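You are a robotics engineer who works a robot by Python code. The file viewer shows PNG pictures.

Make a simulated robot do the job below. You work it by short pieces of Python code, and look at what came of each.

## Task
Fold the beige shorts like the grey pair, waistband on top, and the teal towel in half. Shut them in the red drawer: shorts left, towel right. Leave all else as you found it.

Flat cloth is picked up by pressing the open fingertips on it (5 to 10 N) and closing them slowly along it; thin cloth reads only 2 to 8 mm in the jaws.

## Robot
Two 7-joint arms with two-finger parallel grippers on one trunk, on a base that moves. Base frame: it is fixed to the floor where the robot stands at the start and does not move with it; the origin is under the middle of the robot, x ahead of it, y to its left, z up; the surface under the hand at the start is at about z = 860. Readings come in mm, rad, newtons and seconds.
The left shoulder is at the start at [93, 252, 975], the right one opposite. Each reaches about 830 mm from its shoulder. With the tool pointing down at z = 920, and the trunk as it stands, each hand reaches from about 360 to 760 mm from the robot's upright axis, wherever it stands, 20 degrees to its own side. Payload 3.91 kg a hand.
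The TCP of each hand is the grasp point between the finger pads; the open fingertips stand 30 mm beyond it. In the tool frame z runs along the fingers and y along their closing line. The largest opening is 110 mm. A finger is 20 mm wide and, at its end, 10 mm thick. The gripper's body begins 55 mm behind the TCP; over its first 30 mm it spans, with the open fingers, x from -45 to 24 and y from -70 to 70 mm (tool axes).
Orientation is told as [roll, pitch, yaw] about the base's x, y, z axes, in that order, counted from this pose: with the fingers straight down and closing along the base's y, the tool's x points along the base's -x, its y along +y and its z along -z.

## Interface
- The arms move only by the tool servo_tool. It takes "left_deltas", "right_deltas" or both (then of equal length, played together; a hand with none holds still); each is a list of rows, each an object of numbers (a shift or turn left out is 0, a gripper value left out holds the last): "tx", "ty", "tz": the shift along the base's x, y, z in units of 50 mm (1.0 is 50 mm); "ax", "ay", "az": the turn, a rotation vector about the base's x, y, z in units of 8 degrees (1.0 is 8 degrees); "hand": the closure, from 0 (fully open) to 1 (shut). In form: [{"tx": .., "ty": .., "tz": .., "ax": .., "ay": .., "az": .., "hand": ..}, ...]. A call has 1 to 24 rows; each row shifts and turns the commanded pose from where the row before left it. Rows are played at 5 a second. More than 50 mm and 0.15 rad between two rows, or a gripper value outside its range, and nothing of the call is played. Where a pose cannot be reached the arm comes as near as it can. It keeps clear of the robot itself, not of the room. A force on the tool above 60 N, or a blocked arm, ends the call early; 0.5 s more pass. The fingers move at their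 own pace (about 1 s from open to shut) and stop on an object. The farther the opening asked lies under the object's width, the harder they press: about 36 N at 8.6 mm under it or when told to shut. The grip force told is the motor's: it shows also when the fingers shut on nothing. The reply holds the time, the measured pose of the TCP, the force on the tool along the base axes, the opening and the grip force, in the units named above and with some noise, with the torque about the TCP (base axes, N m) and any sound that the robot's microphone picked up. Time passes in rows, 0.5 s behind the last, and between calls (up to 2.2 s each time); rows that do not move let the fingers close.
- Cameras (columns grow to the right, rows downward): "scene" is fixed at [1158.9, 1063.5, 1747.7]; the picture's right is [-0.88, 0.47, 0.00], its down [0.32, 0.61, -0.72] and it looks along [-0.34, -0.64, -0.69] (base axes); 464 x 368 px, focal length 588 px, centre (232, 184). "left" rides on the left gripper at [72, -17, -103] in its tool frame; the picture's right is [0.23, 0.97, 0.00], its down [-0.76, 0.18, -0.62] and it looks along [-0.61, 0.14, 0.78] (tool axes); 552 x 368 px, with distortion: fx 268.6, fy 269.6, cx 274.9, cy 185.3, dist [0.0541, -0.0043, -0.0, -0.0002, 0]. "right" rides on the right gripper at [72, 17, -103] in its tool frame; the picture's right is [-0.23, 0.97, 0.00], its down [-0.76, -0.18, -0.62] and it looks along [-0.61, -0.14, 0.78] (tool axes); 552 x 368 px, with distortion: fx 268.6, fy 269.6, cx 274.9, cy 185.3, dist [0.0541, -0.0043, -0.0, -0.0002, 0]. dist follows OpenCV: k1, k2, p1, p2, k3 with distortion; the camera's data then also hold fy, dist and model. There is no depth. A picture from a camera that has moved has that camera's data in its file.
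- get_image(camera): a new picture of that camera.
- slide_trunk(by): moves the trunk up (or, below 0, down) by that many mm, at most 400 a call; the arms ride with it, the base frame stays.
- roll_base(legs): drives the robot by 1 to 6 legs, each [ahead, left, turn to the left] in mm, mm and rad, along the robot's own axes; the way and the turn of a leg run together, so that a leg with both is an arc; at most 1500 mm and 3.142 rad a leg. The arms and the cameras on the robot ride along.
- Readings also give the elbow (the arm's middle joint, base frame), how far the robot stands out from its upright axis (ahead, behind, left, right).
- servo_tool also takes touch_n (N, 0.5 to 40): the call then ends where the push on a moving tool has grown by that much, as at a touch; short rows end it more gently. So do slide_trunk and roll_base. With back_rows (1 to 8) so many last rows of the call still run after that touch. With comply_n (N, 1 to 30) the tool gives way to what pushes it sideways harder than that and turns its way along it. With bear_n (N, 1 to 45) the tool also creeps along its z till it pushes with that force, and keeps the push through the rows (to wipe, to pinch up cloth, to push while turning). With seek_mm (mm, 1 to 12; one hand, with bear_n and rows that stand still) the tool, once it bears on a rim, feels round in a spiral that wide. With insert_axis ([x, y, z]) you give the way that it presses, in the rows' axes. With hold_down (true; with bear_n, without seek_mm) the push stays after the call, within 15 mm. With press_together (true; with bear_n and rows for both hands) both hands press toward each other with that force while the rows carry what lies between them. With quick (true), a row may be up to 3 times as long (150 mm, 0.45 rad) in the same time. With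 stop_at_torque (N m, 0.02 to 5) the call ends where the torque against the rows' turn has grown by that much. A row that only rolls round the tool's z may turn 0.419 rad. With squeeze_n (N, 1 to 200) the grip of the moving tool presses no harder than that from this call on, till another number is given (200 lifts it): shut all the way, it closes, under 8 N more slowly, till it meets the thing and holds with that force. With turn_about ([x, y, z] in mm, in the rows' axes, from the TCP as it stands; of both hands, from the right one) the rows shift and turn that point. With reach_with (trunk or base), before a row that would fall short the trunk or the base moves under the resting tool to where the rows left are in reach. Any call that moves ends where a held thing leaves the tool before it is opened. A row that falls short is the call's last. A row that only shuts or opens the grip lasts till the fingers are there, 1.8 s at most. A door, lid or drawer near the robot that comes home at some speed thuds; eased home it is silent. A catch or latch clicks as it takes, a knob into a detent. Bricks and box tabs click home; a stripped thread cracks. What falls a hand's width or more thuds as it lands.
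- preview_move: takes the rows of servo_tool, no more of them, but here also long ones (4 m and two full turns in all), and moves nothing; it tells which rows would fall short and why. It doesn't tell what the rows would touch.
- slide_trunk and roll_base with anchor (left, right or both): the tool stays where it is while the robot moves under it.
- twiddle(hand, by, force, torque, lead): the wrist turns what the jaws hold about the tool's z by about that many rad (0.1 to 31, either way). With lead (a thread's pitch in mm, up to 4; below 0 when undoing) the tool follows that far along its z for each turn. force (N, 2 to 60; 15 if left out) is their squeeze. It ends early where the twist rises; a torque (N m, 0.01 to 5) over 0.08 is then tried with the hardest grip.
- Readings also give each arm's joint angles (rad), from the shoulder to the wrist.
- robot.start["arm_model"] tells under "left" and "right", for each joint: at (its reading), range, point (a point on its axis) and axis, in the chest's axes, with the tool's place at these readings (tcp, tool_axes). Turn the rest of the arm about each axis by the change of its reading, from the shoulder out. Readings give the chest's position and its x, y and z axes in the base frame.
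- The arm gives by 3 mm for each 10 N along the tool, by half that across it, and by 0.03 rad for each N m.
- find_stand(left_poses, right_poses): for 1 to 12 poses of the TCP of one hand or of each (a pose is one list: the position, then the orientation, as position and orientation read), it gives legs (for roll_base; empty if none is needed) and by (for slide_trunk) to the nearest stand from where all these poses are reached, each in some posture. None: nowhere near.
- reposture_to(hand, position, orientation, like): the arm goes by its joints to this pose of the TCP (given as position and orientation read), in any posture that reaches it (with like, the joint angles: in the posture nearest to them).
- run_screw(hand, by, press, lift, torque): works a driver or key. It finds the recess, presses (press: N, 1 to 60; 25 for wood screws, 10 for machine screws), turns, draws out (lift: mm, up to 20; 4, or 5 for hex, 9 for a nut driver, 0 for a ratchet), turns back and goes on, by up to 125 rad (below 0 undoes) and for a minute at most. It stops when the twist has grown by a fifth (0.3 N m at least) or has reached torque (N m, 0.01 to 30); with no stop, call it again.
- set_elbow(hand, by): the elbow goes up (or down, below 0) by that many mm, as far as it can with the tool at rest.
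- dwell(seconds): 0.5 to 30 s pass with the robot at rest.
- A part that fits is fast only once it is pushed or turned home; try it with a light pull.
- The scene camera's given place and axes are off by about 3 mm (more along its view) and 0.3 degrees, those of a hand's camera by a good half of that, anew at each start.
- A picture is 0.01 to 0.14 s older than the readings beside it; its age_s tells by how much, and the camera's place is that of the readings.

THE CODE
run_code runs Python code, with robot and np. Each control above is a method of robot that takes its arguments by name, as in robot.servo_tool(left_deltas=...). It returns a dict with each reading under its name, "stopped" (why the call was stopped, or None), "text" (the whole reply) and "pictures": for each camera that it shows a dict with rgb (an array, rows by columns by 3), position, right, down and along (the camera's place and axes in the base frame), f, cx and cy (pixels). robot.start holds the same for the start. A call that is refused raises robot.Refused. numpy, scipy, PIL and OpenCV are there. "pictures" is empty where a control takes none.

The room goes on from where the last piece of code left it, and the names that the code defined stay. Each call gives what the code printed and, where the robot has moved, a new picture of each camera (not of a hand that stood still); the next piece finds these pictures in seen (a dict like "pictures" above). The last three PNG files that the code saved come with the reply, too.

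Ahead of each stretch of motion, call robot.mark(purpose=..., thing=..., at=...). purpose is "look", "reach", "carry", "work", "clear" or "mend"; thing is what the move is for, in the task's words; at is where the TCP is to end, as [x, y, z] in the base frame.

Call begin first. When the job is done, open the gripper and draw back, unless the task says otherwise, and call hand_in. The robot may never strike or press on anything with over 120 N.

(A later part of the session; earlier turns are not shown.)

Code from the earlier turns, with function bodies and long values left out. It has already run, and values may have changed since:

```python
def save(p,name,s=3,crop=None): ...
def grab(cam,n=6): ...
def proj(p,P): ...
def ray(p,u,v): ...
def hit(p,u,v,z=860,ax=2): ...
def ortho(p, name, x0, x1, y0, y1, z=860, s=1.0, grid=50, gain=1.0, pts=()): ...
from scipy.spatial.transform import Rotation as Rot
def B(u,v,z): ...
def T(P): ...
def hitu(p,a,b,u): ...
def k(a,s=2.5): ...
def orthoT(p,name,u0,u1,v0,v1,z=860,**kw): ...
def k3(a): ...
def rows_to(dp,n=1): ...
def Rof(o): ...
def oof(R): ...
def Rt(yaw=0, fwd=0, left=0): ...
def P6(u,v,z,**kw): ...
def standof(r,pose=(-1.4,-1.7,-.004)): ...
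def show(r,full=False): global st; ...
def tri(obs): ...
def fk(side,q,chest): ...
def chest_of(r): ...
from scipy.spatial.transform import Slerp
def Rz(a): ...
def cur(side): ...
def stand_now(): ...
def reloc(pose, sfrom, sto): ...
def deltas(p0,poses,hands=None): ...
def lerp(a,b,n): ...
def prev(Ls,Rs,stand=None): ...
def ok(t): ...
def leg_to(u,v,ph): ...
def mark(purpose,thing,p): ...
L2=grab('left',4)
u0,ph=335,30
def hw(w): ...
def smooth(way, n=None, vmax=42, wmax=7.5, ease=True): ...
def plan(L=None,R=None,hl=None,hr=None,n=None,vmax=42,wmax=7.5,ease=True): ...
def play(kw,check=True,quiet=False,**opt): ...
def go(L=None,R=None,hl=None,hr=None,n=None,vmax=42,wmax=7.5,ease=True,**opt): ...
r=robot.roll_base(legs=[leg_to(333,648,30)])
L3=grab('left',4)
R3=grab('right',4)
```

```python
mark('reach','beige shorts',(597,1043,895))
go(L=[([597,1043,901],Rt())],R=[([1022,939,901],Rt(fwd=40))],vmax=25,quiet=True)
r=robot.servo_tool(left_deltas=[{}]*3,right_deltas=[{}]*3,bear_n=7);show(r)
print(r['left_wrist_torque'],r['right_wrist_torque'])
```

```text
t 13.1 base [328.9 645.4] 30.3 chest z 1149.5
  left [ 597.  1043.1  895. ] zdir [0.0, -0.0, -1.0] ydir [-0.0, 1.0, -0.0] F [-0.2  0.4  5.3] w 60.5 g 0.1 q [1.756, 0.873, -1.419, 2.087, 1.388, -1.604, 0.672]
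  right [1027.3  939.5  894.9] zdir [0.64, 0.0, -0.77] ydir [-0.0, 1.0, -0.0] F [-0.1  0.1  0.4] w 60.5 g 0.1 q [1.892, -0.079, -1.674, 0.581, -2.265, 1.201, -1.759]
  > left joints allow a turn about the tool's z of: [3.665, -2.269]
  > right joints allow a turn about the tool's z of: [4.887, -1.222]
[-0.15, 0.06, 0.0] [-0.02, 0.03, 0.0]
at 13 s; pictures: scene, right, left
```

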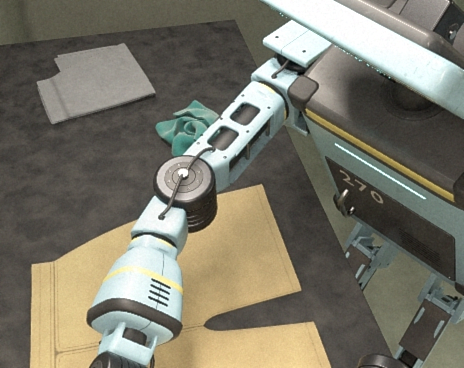

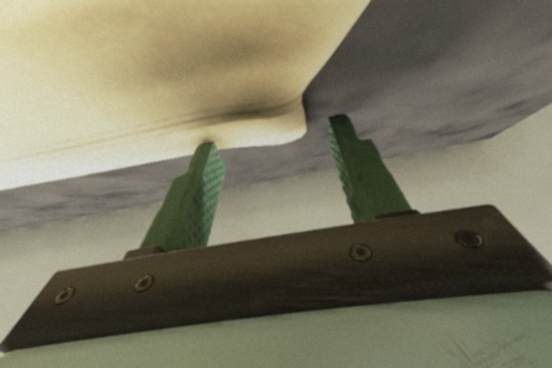

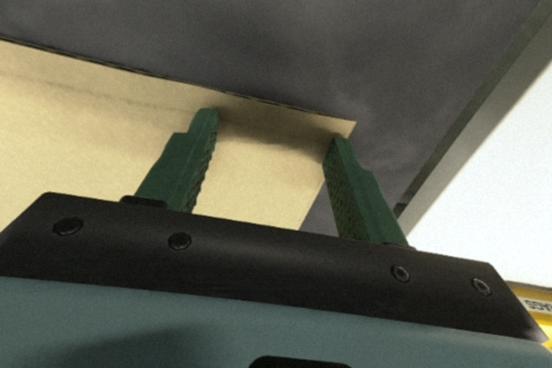

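```python
def rowT(du=0,dv=0,dz=0,ru=0,rv=0,rz=0,hand=None):
    d=B(du,dv,dz)/50;w=B(ru,rv,rz)/8
    row=dict(tx=float(d[0]),ty=float(d[1]),tz=float(d[2]),ax=float(w[0]),ay=float(w[1]),az=float(w[2]))
    if hand is not None: row['hand']=float(hand)
    return row
def tq(r): print('torque',{s:np.round(T(r[s+'_wrist_torque']),2).tolist() for s in('left','right')})
mark('work','beige shorts',(597,1013,894))
r=robot.servo_tool(left_deltas=[rowT(ru=-2),{},{}],right_deltas=[rowT(ru=-2,dz=-2),{},{}],bear_n=8);show(r);tq(r)
```

```text
t 14.4 base [328.9 645.4] 30.3 chest z 1149.3
  left [ 596.9 1042.6  895.5] zdir [0.01, -0.03, -1.0] ydir [-0.0, 1.0, -0.03] F [ 0.6 -0.2  6.8] w 59.5 g 0.1 q [1.745, 0.883, -1.407, 2.08, 1.408, -1.583, 0.654]
  right [1031.8  939.1  889.1] zdir [0.65, -0.03, -0.76] ydir [0.0, 1.0, -0.04] F [-2.1  0.1  6.1] w 60.5 g 0.7 q [1.874, -0.157, -1.677, 0.415, -2.255, 1.169, -1.84]
  > left joints allow a turn about the tool's z of: [3.665, -2.269]
  > right joints allow a turn about the tool's z of: [4.887, -1.222]
torque {'left': [0.12, 0.05, 0.0], 'right': [-0.23, 0.02, -0.09]}
at 14 s; pictures: scene, right
```

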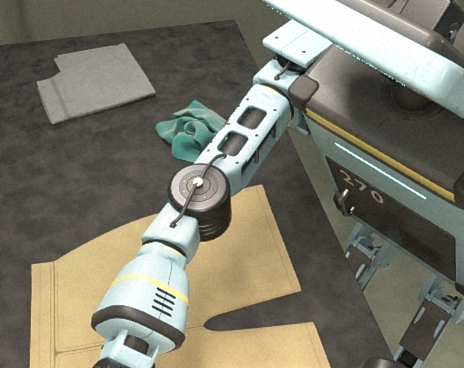

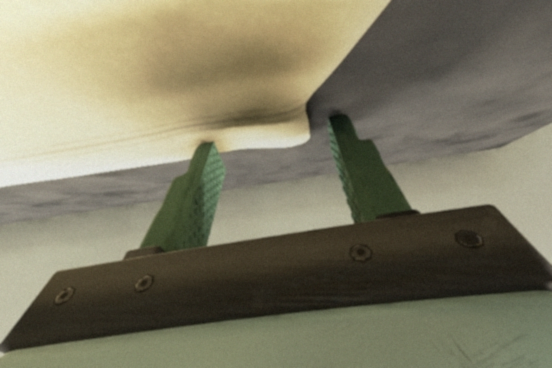

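```python
ws=[53,46,39,32,25,18,10,0]
rows=[rowT(dv=-3.3,ru=-.4,hand=hw(w)) for w in ws]+[rowT(hand=1)]*2
r=robot.servo_tool(left_deltas=rows,right_deltas=rows,bear_n=8);show(r);tq(r)
```

```text
t 16.6 base [328.9 645.4] 30.3 chest z 1149.3
  left [ 596.7 1016.8  895.7] zdir [0.01, -0.09, -1.0] ydir [-0.0, 1.0, -0.09] F [1.2 1.3 7.9] w 4.1 g 19.7 q [1.726, 0.857, -1.388, 2.105, 1.438, -1.56, 0.702]
  right [1032.7  914.4  889.2] zdir [0.65, -0.07, -0.76] ydir [-0.0, 1.0, -0.09] F [-1.5  2.5  9.2] w 6.1 g 18.3 q [1.892, -0.026, -1.707, 0.653, -2.274, 1.26, -1.773]
  > left joints allow a turn about the tool's z of: [3.665, -2.269]
  > right joints allow a turn about the tool's z of: [4.887, -1.222]
torque {'left': [0.02, -0.03, 0.01], 'right': [-0.05, -0.04, 0.0]}
at 17 s; pictures: scene, right, left
```

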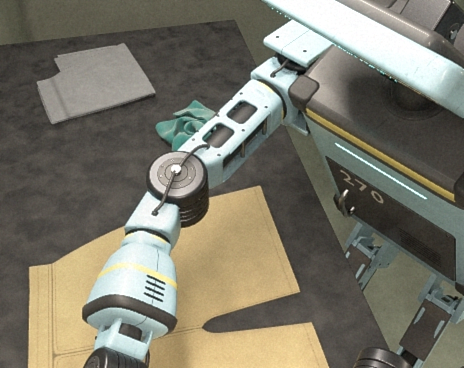

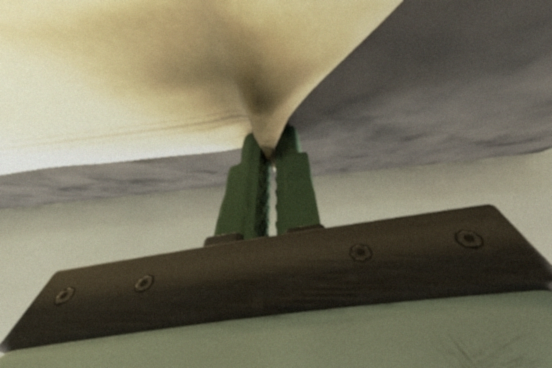

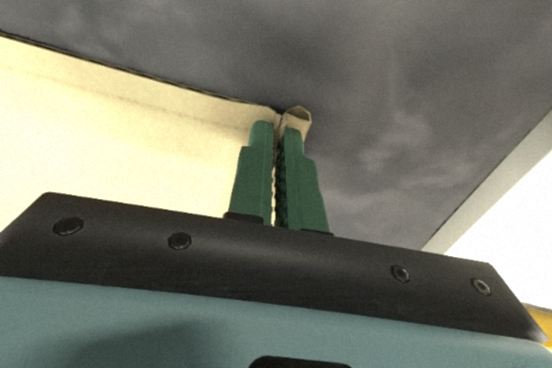

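```python
L4=grab('left',4);R4=grab('right',4);S4=grab('scene',4)
save(L4,'l.png',7,(190,70,360,200));save(R4,'r.png',7,(190,70,360,200))
orthoT(S4,'o.png',500,1120,380,900,z=864,s=1.8)
```

```text
at 17 s; pictures: l.png, r.png, o.png
```

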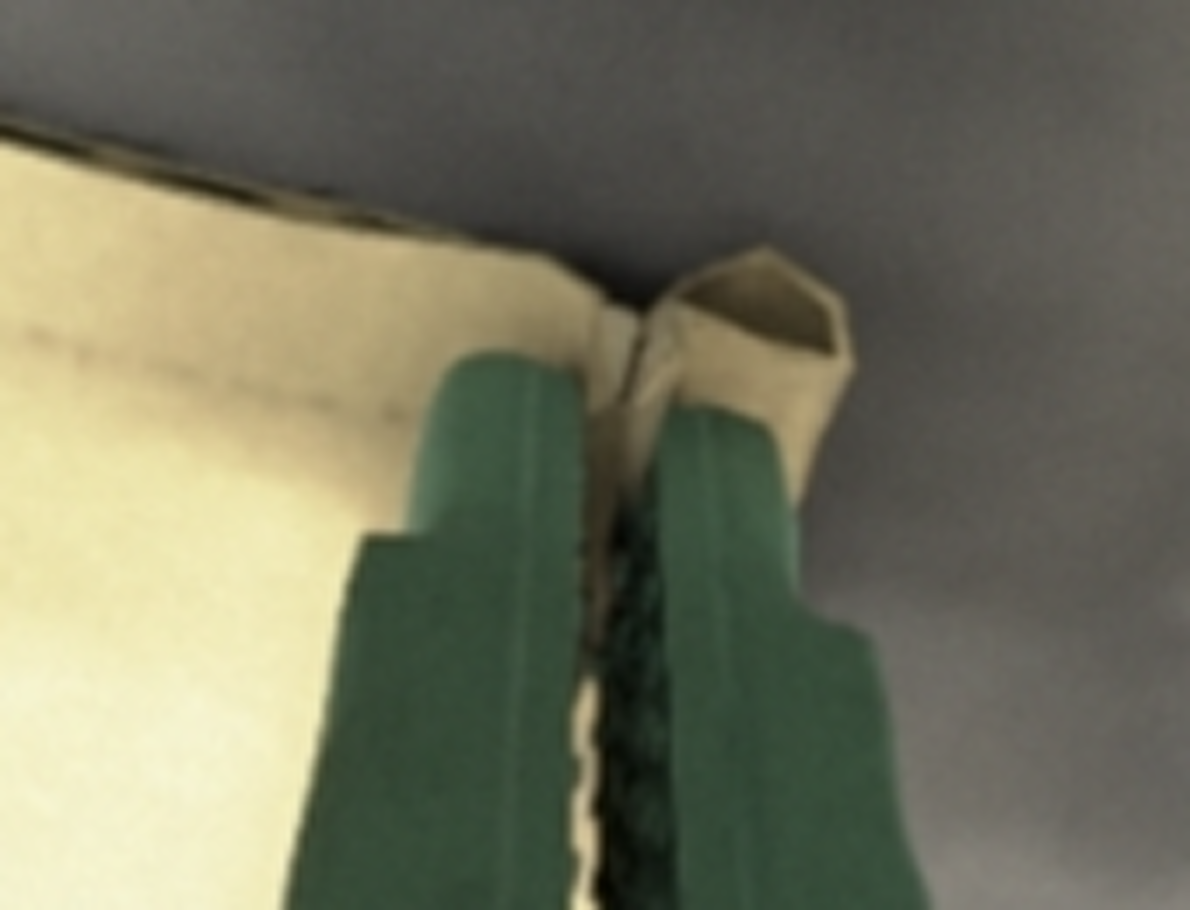

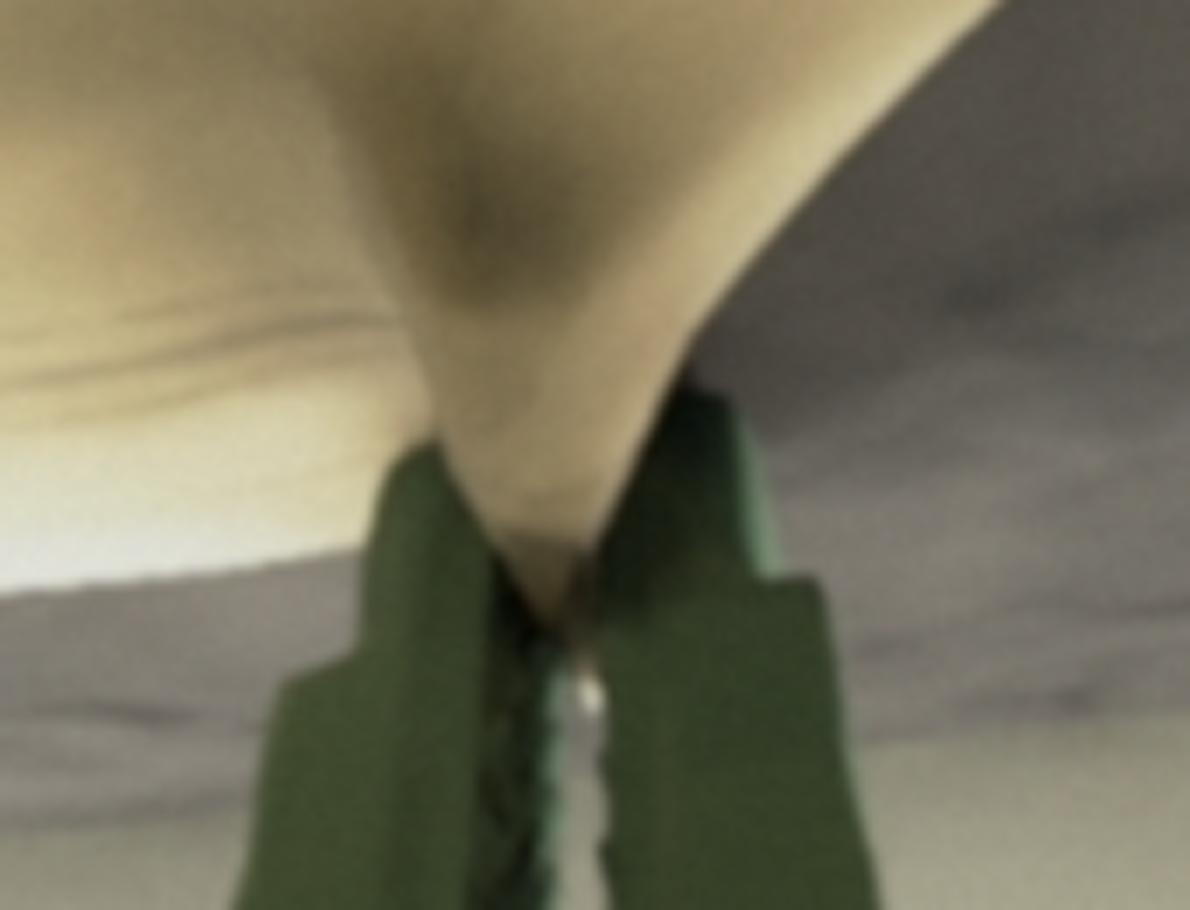

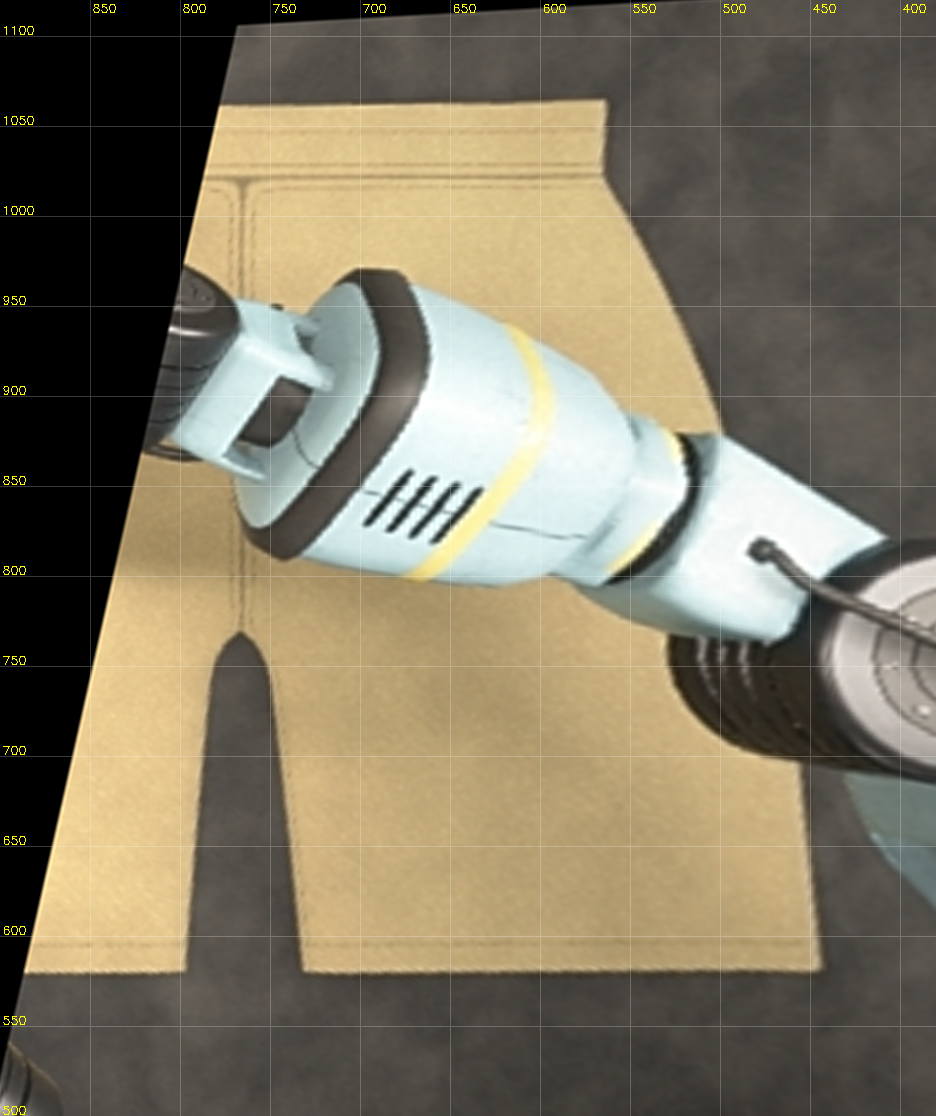

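```python
def tip(u,v,z,Rm): return (np.array([u,v,z],float)-30*T(Rm[:,2]),Rm)
def curtip(s):
    p,Rm=cur(s);return p+30*T(Rm[:,2])
print(curtip('left'),curtip('right'))
L1w=[tip(600,968,985,Rt(left=0)),tip(603,866,1070,Rt(left=8))]
R1w=[tip(1051,900,915,Rt(fwd=40,left=0)),tip(1051,866,962,Rt(fwd=40,left=10))]
L3w=[tip(603,575,985,Rt(left=16)),tip(601,521,885,Rt(left=20))]
R3w=[tip(1053,636,920,Rt(fwd=40,left=20)),tip(1054,622,886,Rt(fwd=40,left=25))]
sn=stand_now();s2=(sn[0],sn[1]-200,sn[2])
print(prev(L1w,R1w))
print(prev(L1w+[reloc(p,s2,sn) for p in L3w],R1w+[reloc(p,s2,sn) for p in R3w]))
```

```text
[ 597.  1014.   865.8] [1052.1  912.4  866.4]
every row is in reach
every row is in reach
at 17 s; pictures: scene
```

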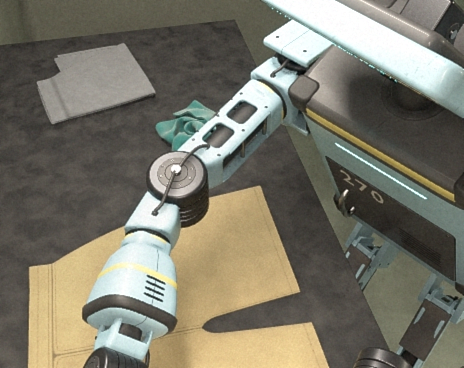

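```python
mark('work','beige shorts',(601,511,913))
go(L=L1w,R=R1w,vmax=28)
```

```text
t 19.5 base [328.9 645.4] 30.3 chest z 1149.5
  left [ 603.4  861.6 1096. ] zdir [-0.01, 0.13, -0.99] ydir [0.0, 0.99, 0.13] F [ 1.1 -0.  -0.6] w 3.7 g 36.3 q [2.412, 0.342, -1.464, 2.068, 1.962, -1.73, 1.222]
  right [1032.5  860.3  980.2] zdir [0.64, 0.13, -0.76] ydir [-0.0, 0.99, 0.17] F [-1.   0.8  0.1] w 5.1 g 35.8 q [2.021, 0.379, -1.604, 1.278, -2.257, 1.316, -1.552]
  > left joints allow a turn about the tool's z of: [4.189, -1.92]
  > right joints allow a turn about the tool's z of: [4.887, -1.571]
at 19 s; pictures: scene, right, left
```

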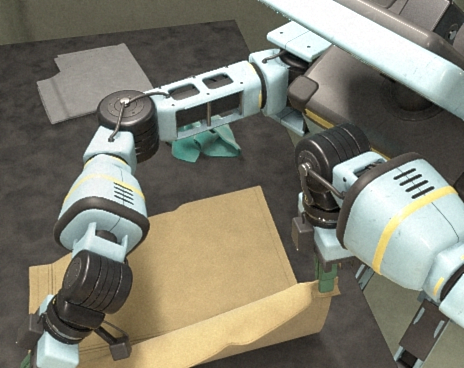

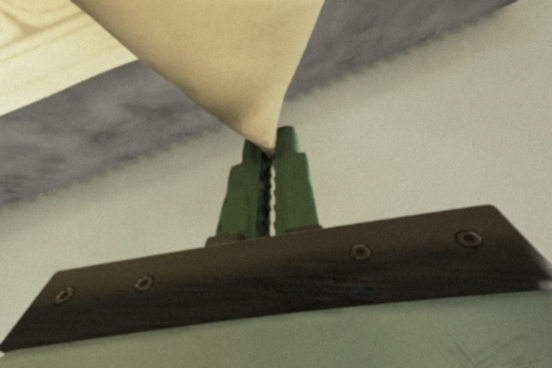

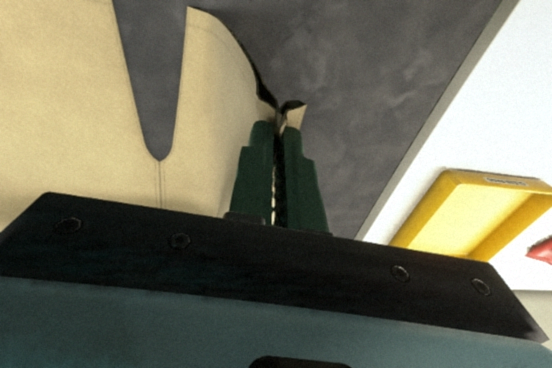

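```python
sn=stand_now()
r=robot.roll_base(legs=[leg_to(sn[0],sn[1]-200,sn[2])]);show(r)
S5=grab('scene',4);orthoT(S5,'o.png',500,1120,380,900,z=864,s=1.8)
```

```text
t 22.4 base [328.6 443.4] 29.8 chest z 1149.3
  left [ 602.9  663.6 1095.7] zdir [-0.01, 0.14, -0.99] ydir [0.0, 0.99, 0.14] F [ 0.7 -0.3 -0.8] w 3.7 g 36.1 q [2.414, 0.339, -1.468, 2.068, 1.958, -1.731, 1.225]
  right [1031.8  661.7  980. ] zdir [0.64, 0.13, -0.76] ydir [-0.0, 0.99, 0.17] F [-0.9  0.1  0.4] w 5.1 g 35.8 q [2.021, 0.377, -1.604, 1.276, -2.257, 1.318, -1.552]
at 23 s; pictures: scene, right, left, o.png
```

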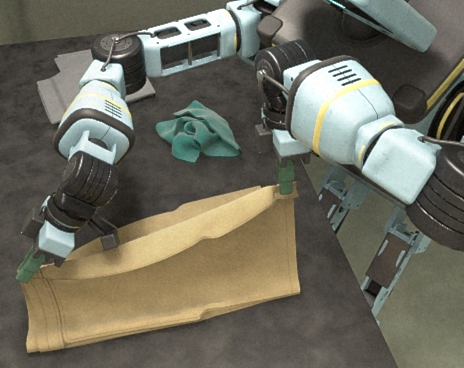

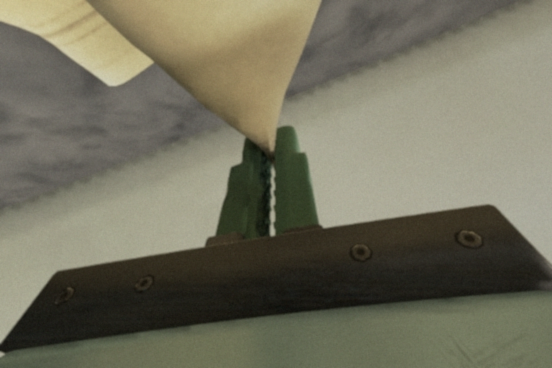

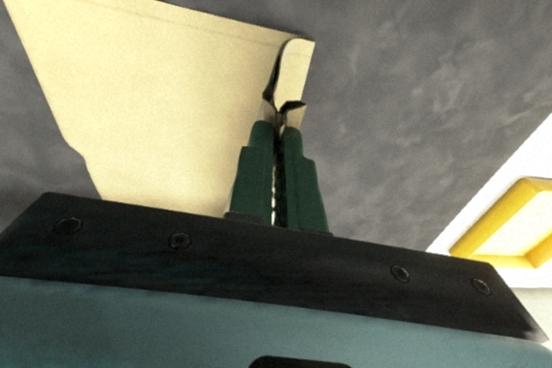

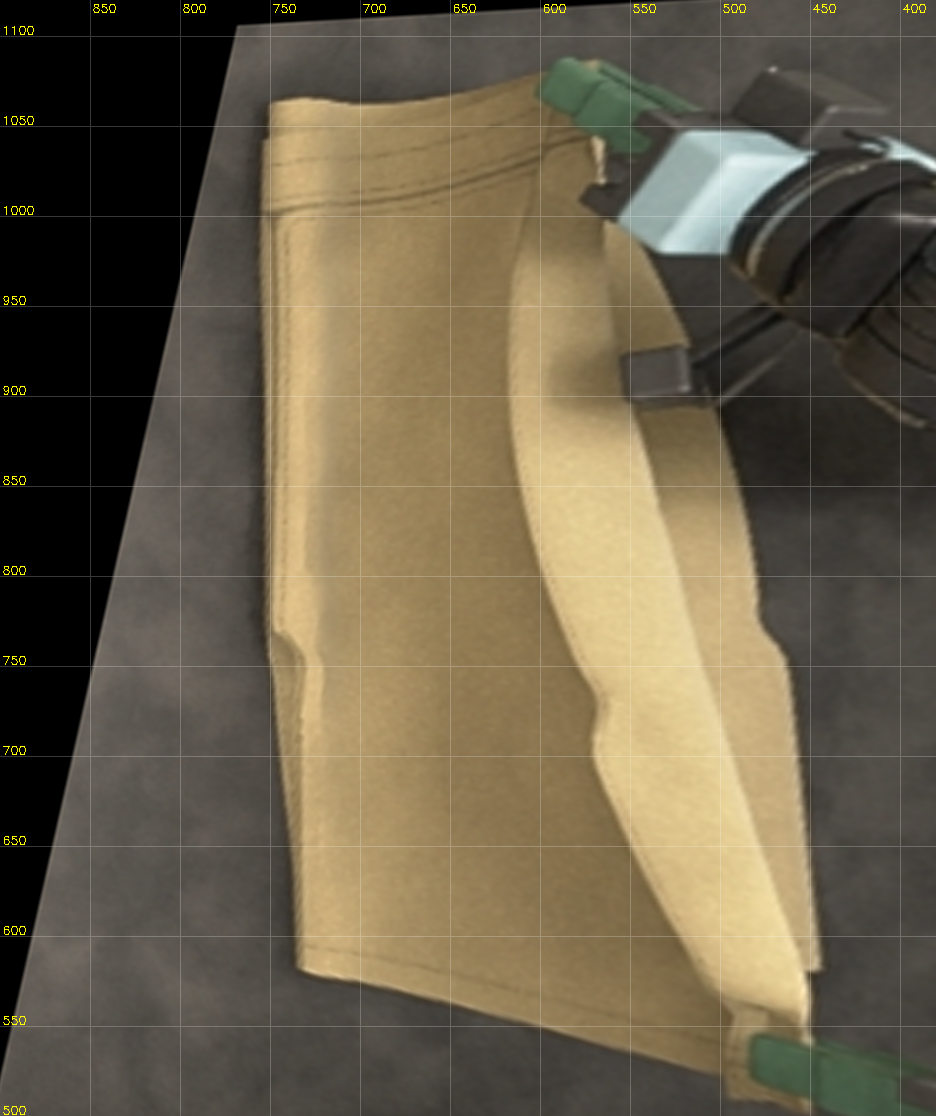

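```python
L3w=[tip(603,578,985,Rt(left=16)),tip(601,521,880,Rt(left=20))]
R3w=[tip(1053,638,922,Rt(fwd=40,left=20)),tip(1054,622,880,Rt(fwd=40,left=25))]
go(L=L3w,R=R3w,vmax=28)
S5=grab('scene',4);orthoT(S5,'o.png',500,1120,380,900,z=868,s=1.8)
```

```text
t 26.3 base [328.6 442.9] 29.8 chest z 1148.8
  left [600.5 509.8 908.8] zdir [0.0, 0.34, -0.94] ydir [-0.0, 0.94, 0.34] F [1.2 0.8 1.5] w 3.7 g 36.2 q [2.046, -0.271, -1.737, 1.881, 1.548, -1.752, 1.632]
  right [1034.6  612.7  901.3] zdir [0.64, 0.32, -0.7] ydir [-0.0, 0.91, 0.42] F [-2.1 -0.8  1. ] w 4.8 g 35.8 q [1.834, 0.616, -1.592, 1.504, -2.475, 1.035, -1.292]
  > left joints allow a turn about the tool's z of: [1.222, -1.396]
  > right joints allow a turn about the tool's z of: [4.887, -2.269]
at 26 s; pictures: scene, right, left, o.png
```

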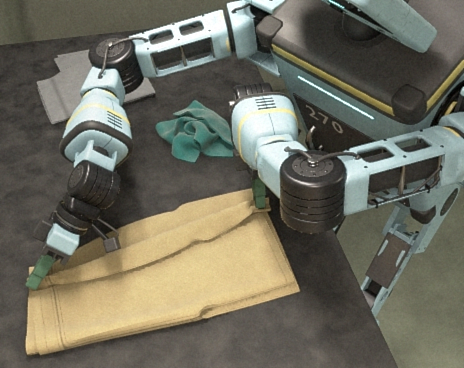

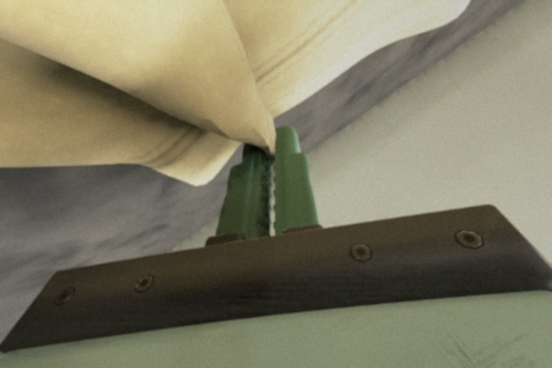

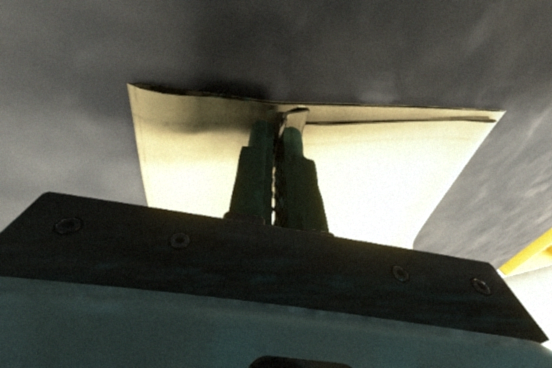

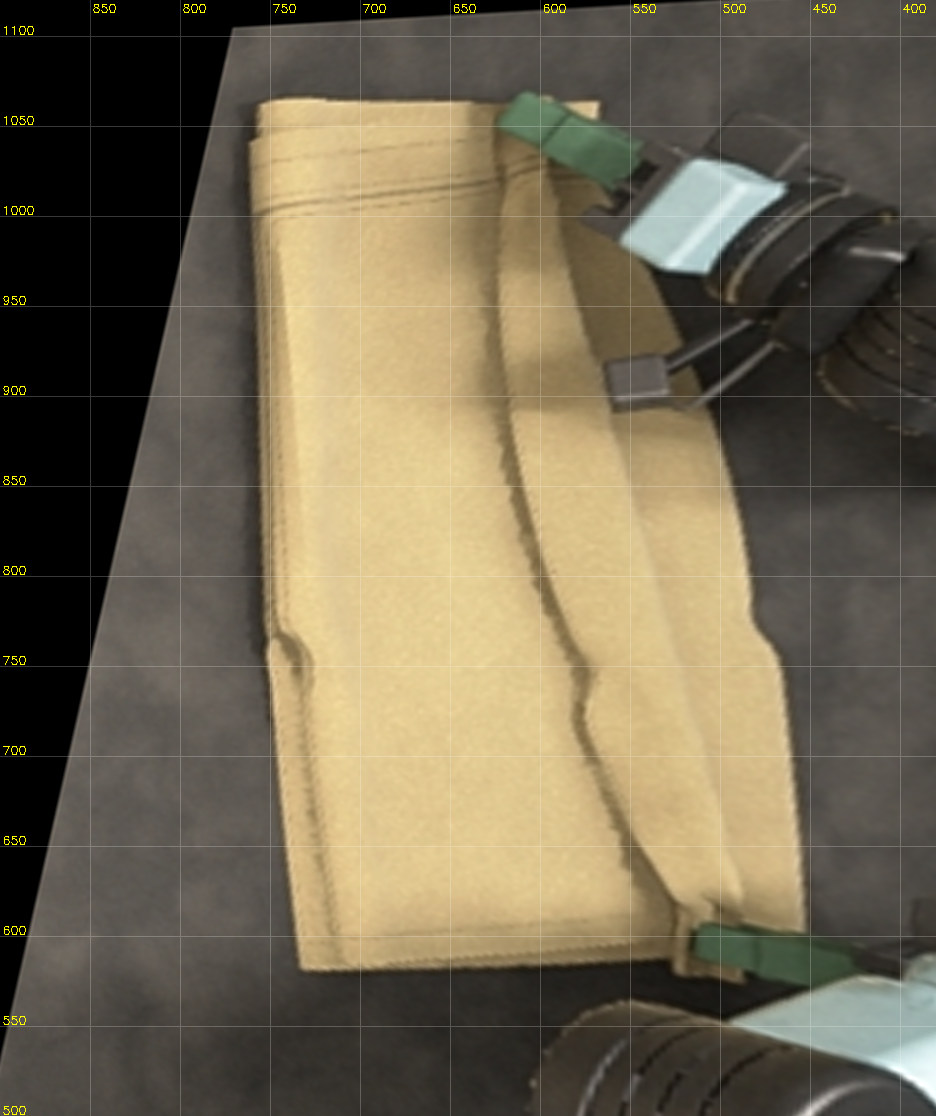

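```python
L5=grab('left',4);save(L5,'l.png',4,(230,70,530,200))
save(S5,'s.png',5,(10,180,320,368))
Lb=[tip(601,490,879,Rt(left=12)),tip(601,440,882,Rt(left=-3)),tip(610,425,925,Rt(left=-5))]
Rb=[tip(1054,590,880,Rt(fwd=40,left=18)),tip(1054,545,886,Rt(fwd=40,left=8)),tip(1030,525,930,Rt(fwd=38,left=0))]
print(prev(Lb,Rb))
```

```text
every row is in reach
at 26 s; pictures: scene, l.png, s.png
```

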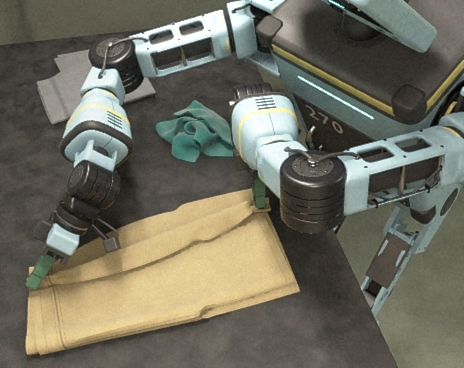

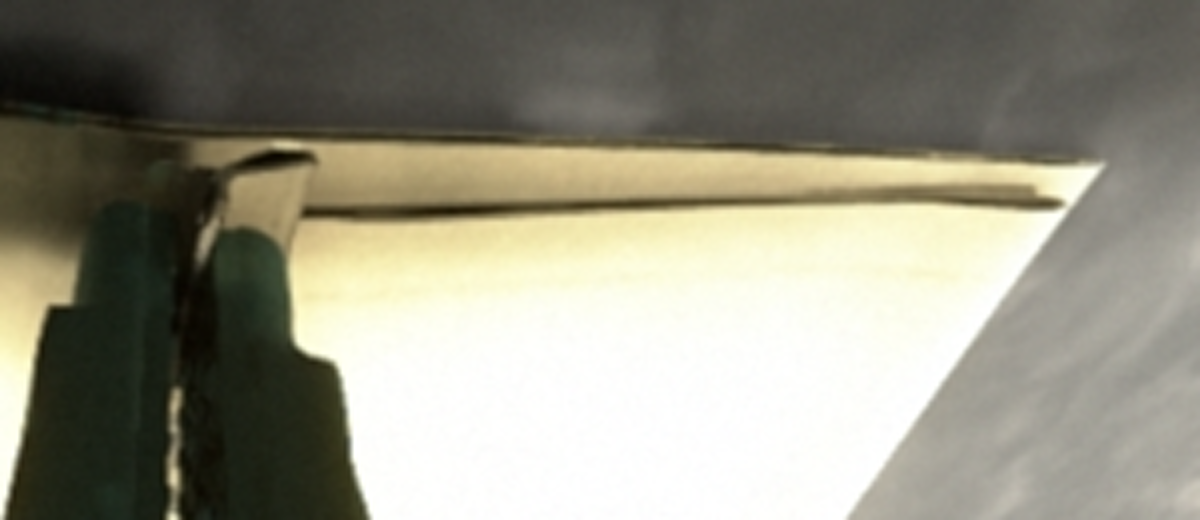

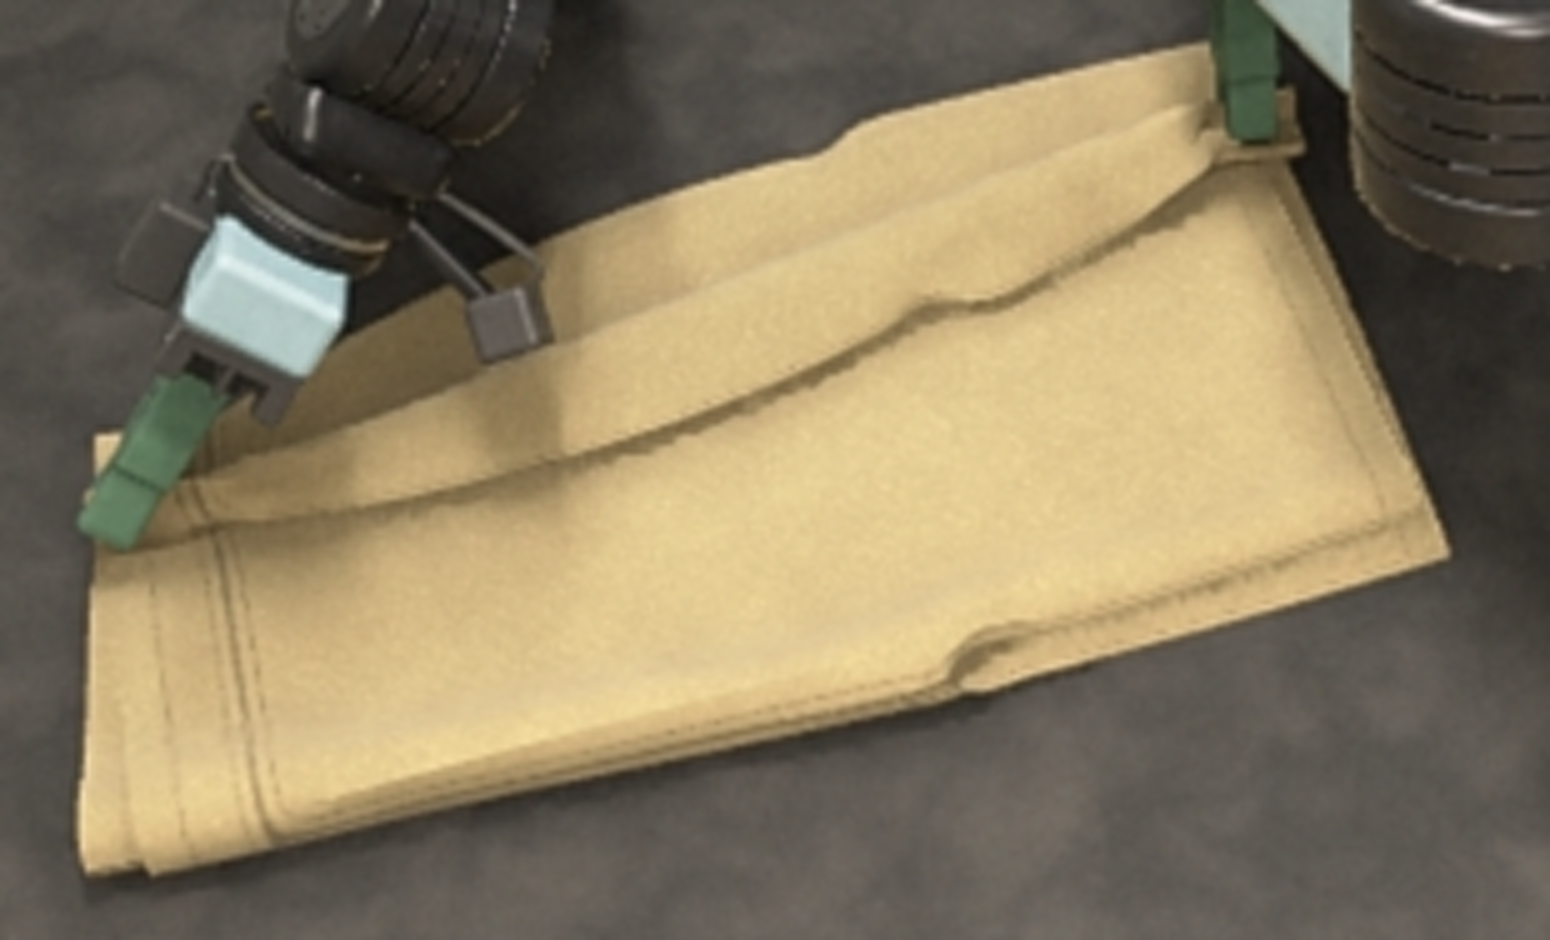

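```python
def fingertip(u,v,z,Rm,w,sgn):
    # TCP pose that puts the tip of the finger on the sgn*y side at (u,v,z)
    return (np.array([u,v,z],float)-30*T(Rm[:,2])-sgn*(w/2+5)*T(Rm[:,1]),Rm)
ws=[14,26,38,46,46,46,46,46,46]
tl=[15,10,5,2,0,-2,-3,-4,-4];vl=[526,524,520,511,500,488,476,464,455];zl=[882,882,881,880,879,878,878,878,879]
tr=[19,13,8,4,2,0,-2,-3,-4];vr=[627,625,621,612,602,592,582,572,564];zr=[882,882,882,881,880,880,880,881,882]
Lb=[fingertip(601,vl[i],zl[i],Rt(left=tl[i]),ws[i],1) for i in range(9)]
Rb=[fingertip(1052,vr[i],zr[i],Rt(fwd=40,left=tr[i]),ws[i],1) for i in range(9)]
hs=[hw(w) for w in ws]
mark('work','beige shorts',Lb[-1][0])
play(dict(left_deltas=deltas(cur('left'),Lb,hs),right_deltas=deltas(cur('right'),Rb,hs)))
S5=grab('scene',4);orthoT(S5,'o.png',500,1120,380,900,z=868,s=1.8)
```

```text
t 28.7 base [328.6 443. ] 29.8 chest z 1148.8
  left [601.  428.8 910.8] zdir [-0.0, -0.06, -1.0] ydir [0.01, 1.0, -0.06] F [0.1 0.4 0.1] w 45.9 g 0.2 q [1.909, -0.265, -1.625, 1.871, 1.45, -1.522, 1.609]
  right [1032.7  537.   906.6] zdir [0.65, -0.05, -0.76] ydir [0.01, 1.0, -0.07] F [-0.2  0.3  0.4] w 46.2 g 0.0 q [1.958, 0.63, -1.724, 1.545, -2.346, 1.396, -1.571]
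  > left joints allow a turn about the tool's z of: [4.538, -1.396]
  > right joints allow a turn about the tool's z of: [5.061, -1.571]
at 29 s; pictures: scene, right, left, o.png
```

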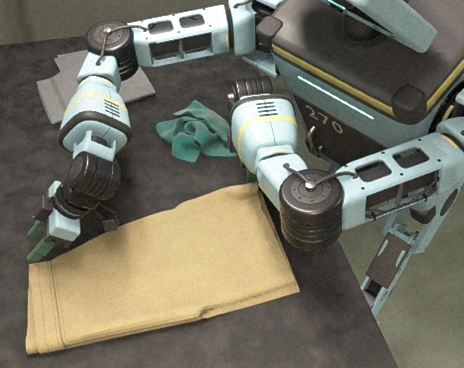

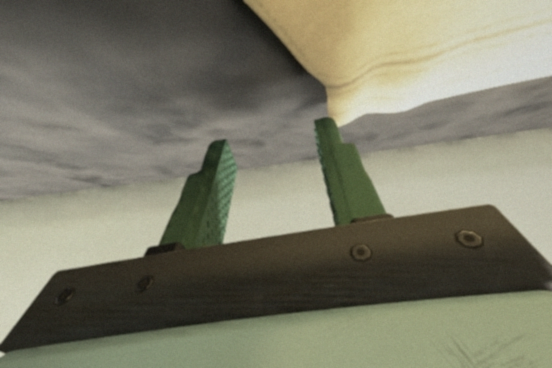

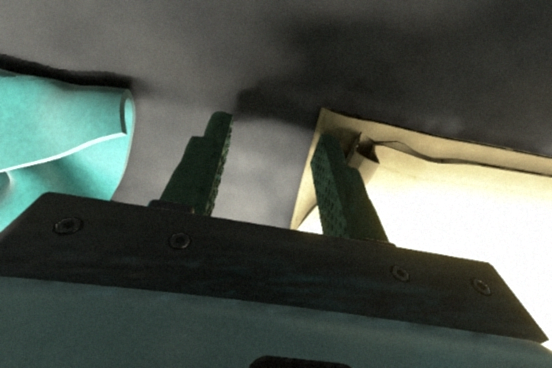

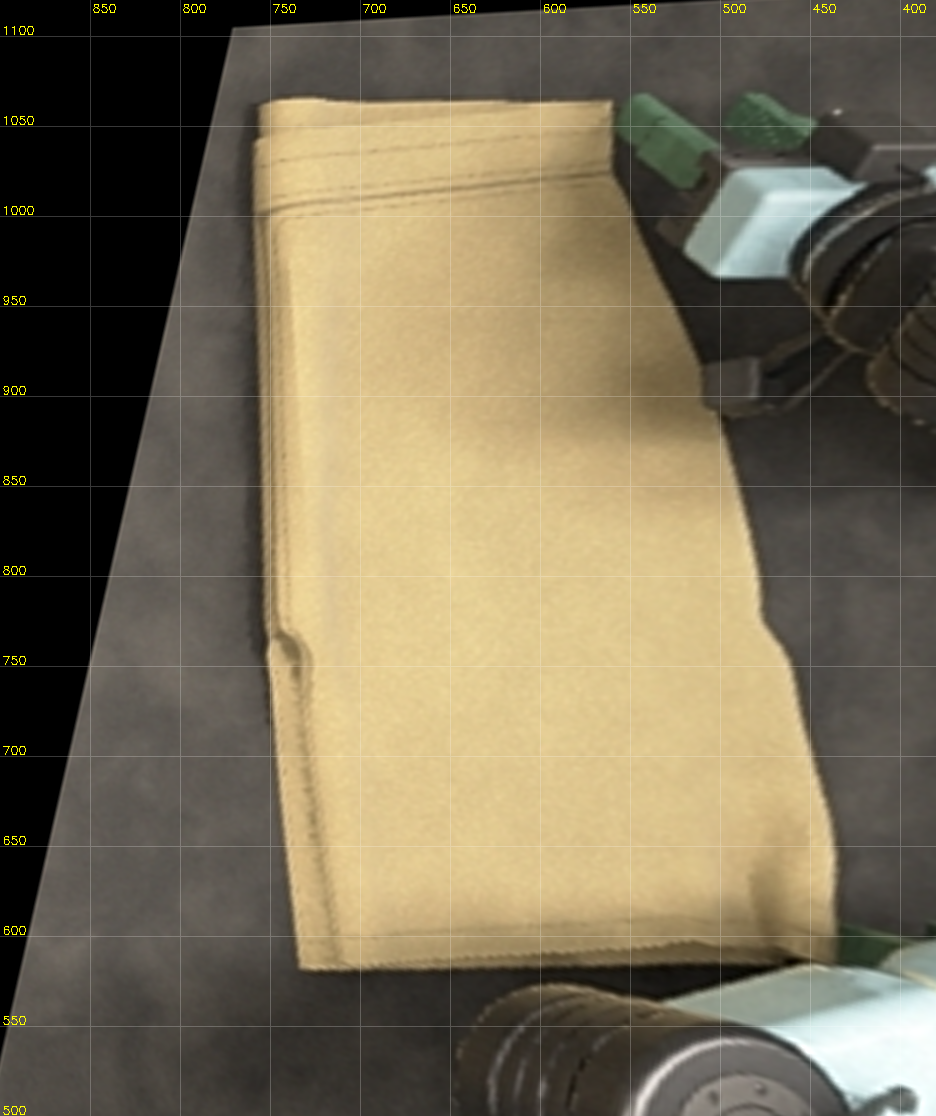

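```python
stB=(145,610,0)
def f2(v,yaw):
    return [tip(784,v,930,Rt(yaw)),tip(784,v,868,Rt(yaw)),tip(795,v,980,Rt(yaw,fwd=5)),tip(805,v,1075,Rt(yaw,fwd=15)),tip(755,v,1035,Rt(yaw,fwd=22)),tip(570,v,880,Rt(yaw,fwd=45))]
sn=stand_now()
for yl,yr in [(-90,90),(-90,-90),(90,-90)]:
    print(yl,yr,prev(f2(712,yl),f2(503,yr),stB))
for s,v,y in(('left',712,-90),('right',503,90)): print(reloc(f2(v,y)[0],stB,sn)[0])
```

```text
-90 90 right hand would fall short: row 1, 2, 3, 4, 5, 6 (row 1: joint 7 at its end (1 is at the shoulder); short by 65.0 mm and 0.82 rad; no clear posture reaches the last pose from here; it does with the base -71.0 mm ahead and 71.0 to the left; it does with the tool turned by [0.157, 0.419, 0.262] rad about the base axes; with reach_with the robot looks for a place from which the rows are in reach)
-90 -90 every row is in reach
90 -90 every row is in reach
[832.7 848.8 960. ]
[936.4 667.4 960. ]
at 29 s; pictures: scene
```

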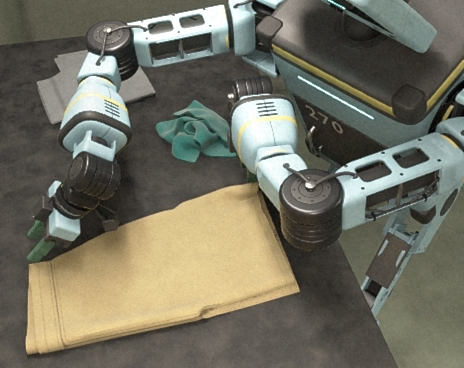

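```python
sn=stand_now()
Lw=[([606,414,945],Rt(0,left=-3)),([680,560,990],Rt(-20)),reloc(tip(784,712,935,Rt(-90)),stB,sn)]
Rw=[([1015,540,950],Rt(-5,fwd=32)),reloc(tip(784,503,935,Rt(-90)),stB,sn)]
mark('reach','beige shorts',(784,712,965))
r=go(L=Lw,R=Rw,hl=hw(70),hr=hw(70))
if r and not r['stopped']:
    r=robot.roll_base(legs=[leg_to(*stB)]);show(r)
    S6=grab('scene',4);orthoT(S6,'o.png',500,1120,380,900,z=868,s=1.8)
```

```text
NOT PLAYED: left hand would fall short: row 1, 2 (row 1: the arm would meet the robot's body; short by 5.0 mm and 0.0 rad; another posture of the arm reaches the last pose; with reach_with the robot looks for a place from which the rows are in reach)
at 29 s; pictures: scene
```

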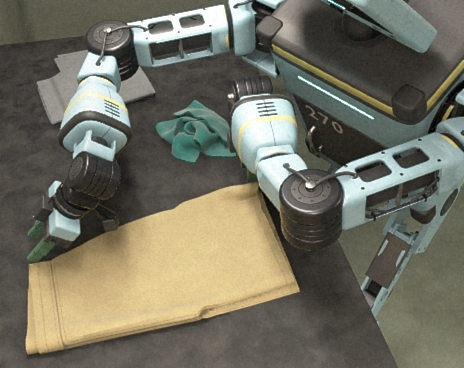

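```python
def late_hand(kw,i0,hl=None,hr=None):
    for s,h in(('left_deltas',hl),('right_deltas',hr)):
        if h is not None and s in kw:
            for row in kw[s][i0:]: row['hand']=h
    return kw
Lw=[([618,430,950],Rt(0,left=-10)),([690,570,995],Rt(-20)),reloc(tip(784,712,935,Rt(-90)),stB,sn)]
r=play(late_hand(plan(L=Lw,R=Rw),5,hw(70),hw(70)))
if r and not r['stopped']:
    r=robot.roll_base(legs=[leg_to(*stB)]);show(r)
    S6=grab('scene',4);orthoT(S6,'o.png',500,1120,380,900,z=868,s=1.8)
```

```text
t 32.2 base [328.6 442.9] 29.8 chest z 1149.6
  left [831.8 849.1 964.6] zdir [-0.01, -0.01, -1.0] ydir [0.87, 0.5, -0.01] F [ 0.3 -0.2  0.4] w 70.0 g 0.1 q [2.012, 0.197, -1.475, 0.956, 1.508, -1.637, -0.815]
  right [936.4 667.9 964.8] zdir [-0.0, 0.0, -1.0] ydir [0.87, 0.5, 0.0] F [ 0.2 -0.  -0.1] w 70.0 g 0.0 q [1.958, 0.227, -1.363, 0.997, -1.731, 1.689, -0.817]
  > left joints allow a turn about the tool's z of: [2.094, -3.84]
  > right joints allow a turn about the tool's z of: [3.84, -2.094]
t 34.8 base [144.5 608.4] 0.7 chest z 1149.5
  left [780.8 716.2 964.8] zdir [-0.0, -0.0, -1.0] ydir [1.0, 0.01, -0.0] F [ 0.   0.  -0.1] w 70.0 g 0.0 q [2.012, 0.195, -1.477, 0.958, 1.506, -1.637, -0.812]
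  right [781.8 506.7 964.6] zdir [-0.0, 0.0, -1.0] ydir [1.0, 0.01, 0.0] F [ 0.2 -0.1 -0.2] w 70.0 g 0.0 q [1.958, 0.229, -1.365, 0.997, -1.733, 1.689, -0.817]
at 35 s; pictures: scene, right, left, o.png
```

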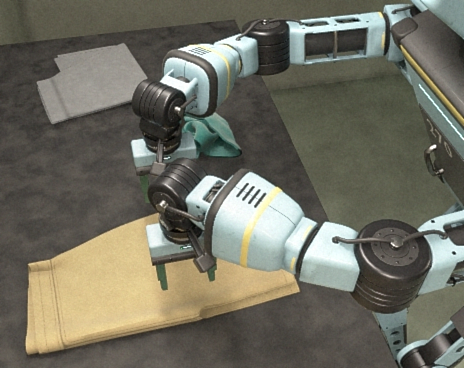

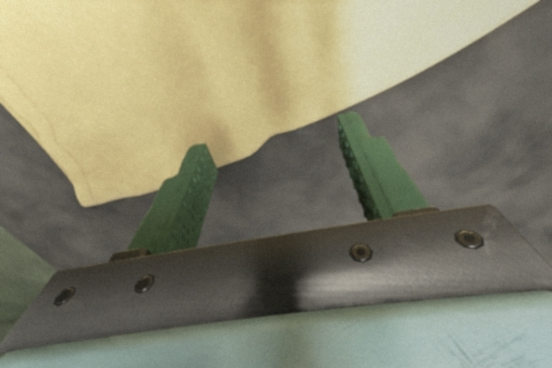

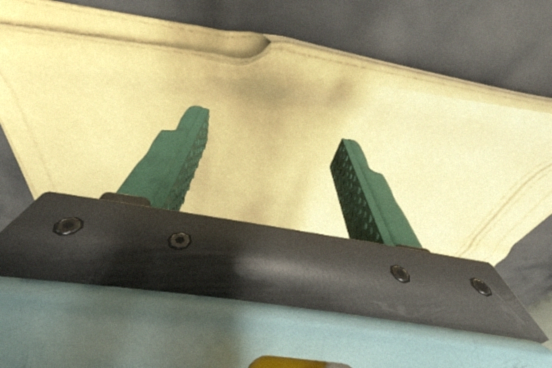

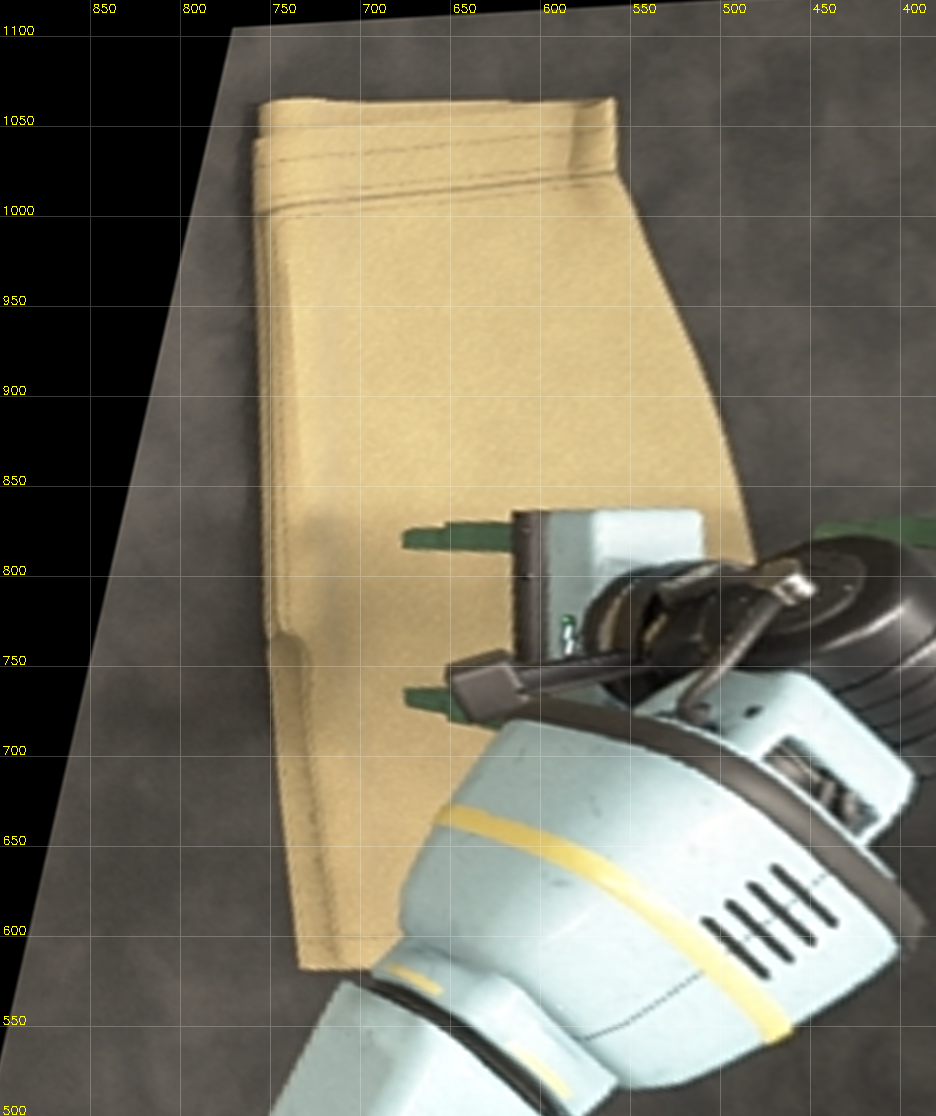

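```python
L6=grab('left',4);R6=grab('right',4)
orthoT(L6,'l.png',560,1080,600,820,z=870,s=2,grid=20)
orthoT(R6,'r.png',560,1000,400,620,z=868,s=2.2,grid=20)
```

```text
at 35 s; pictures: l.png, r.png
```

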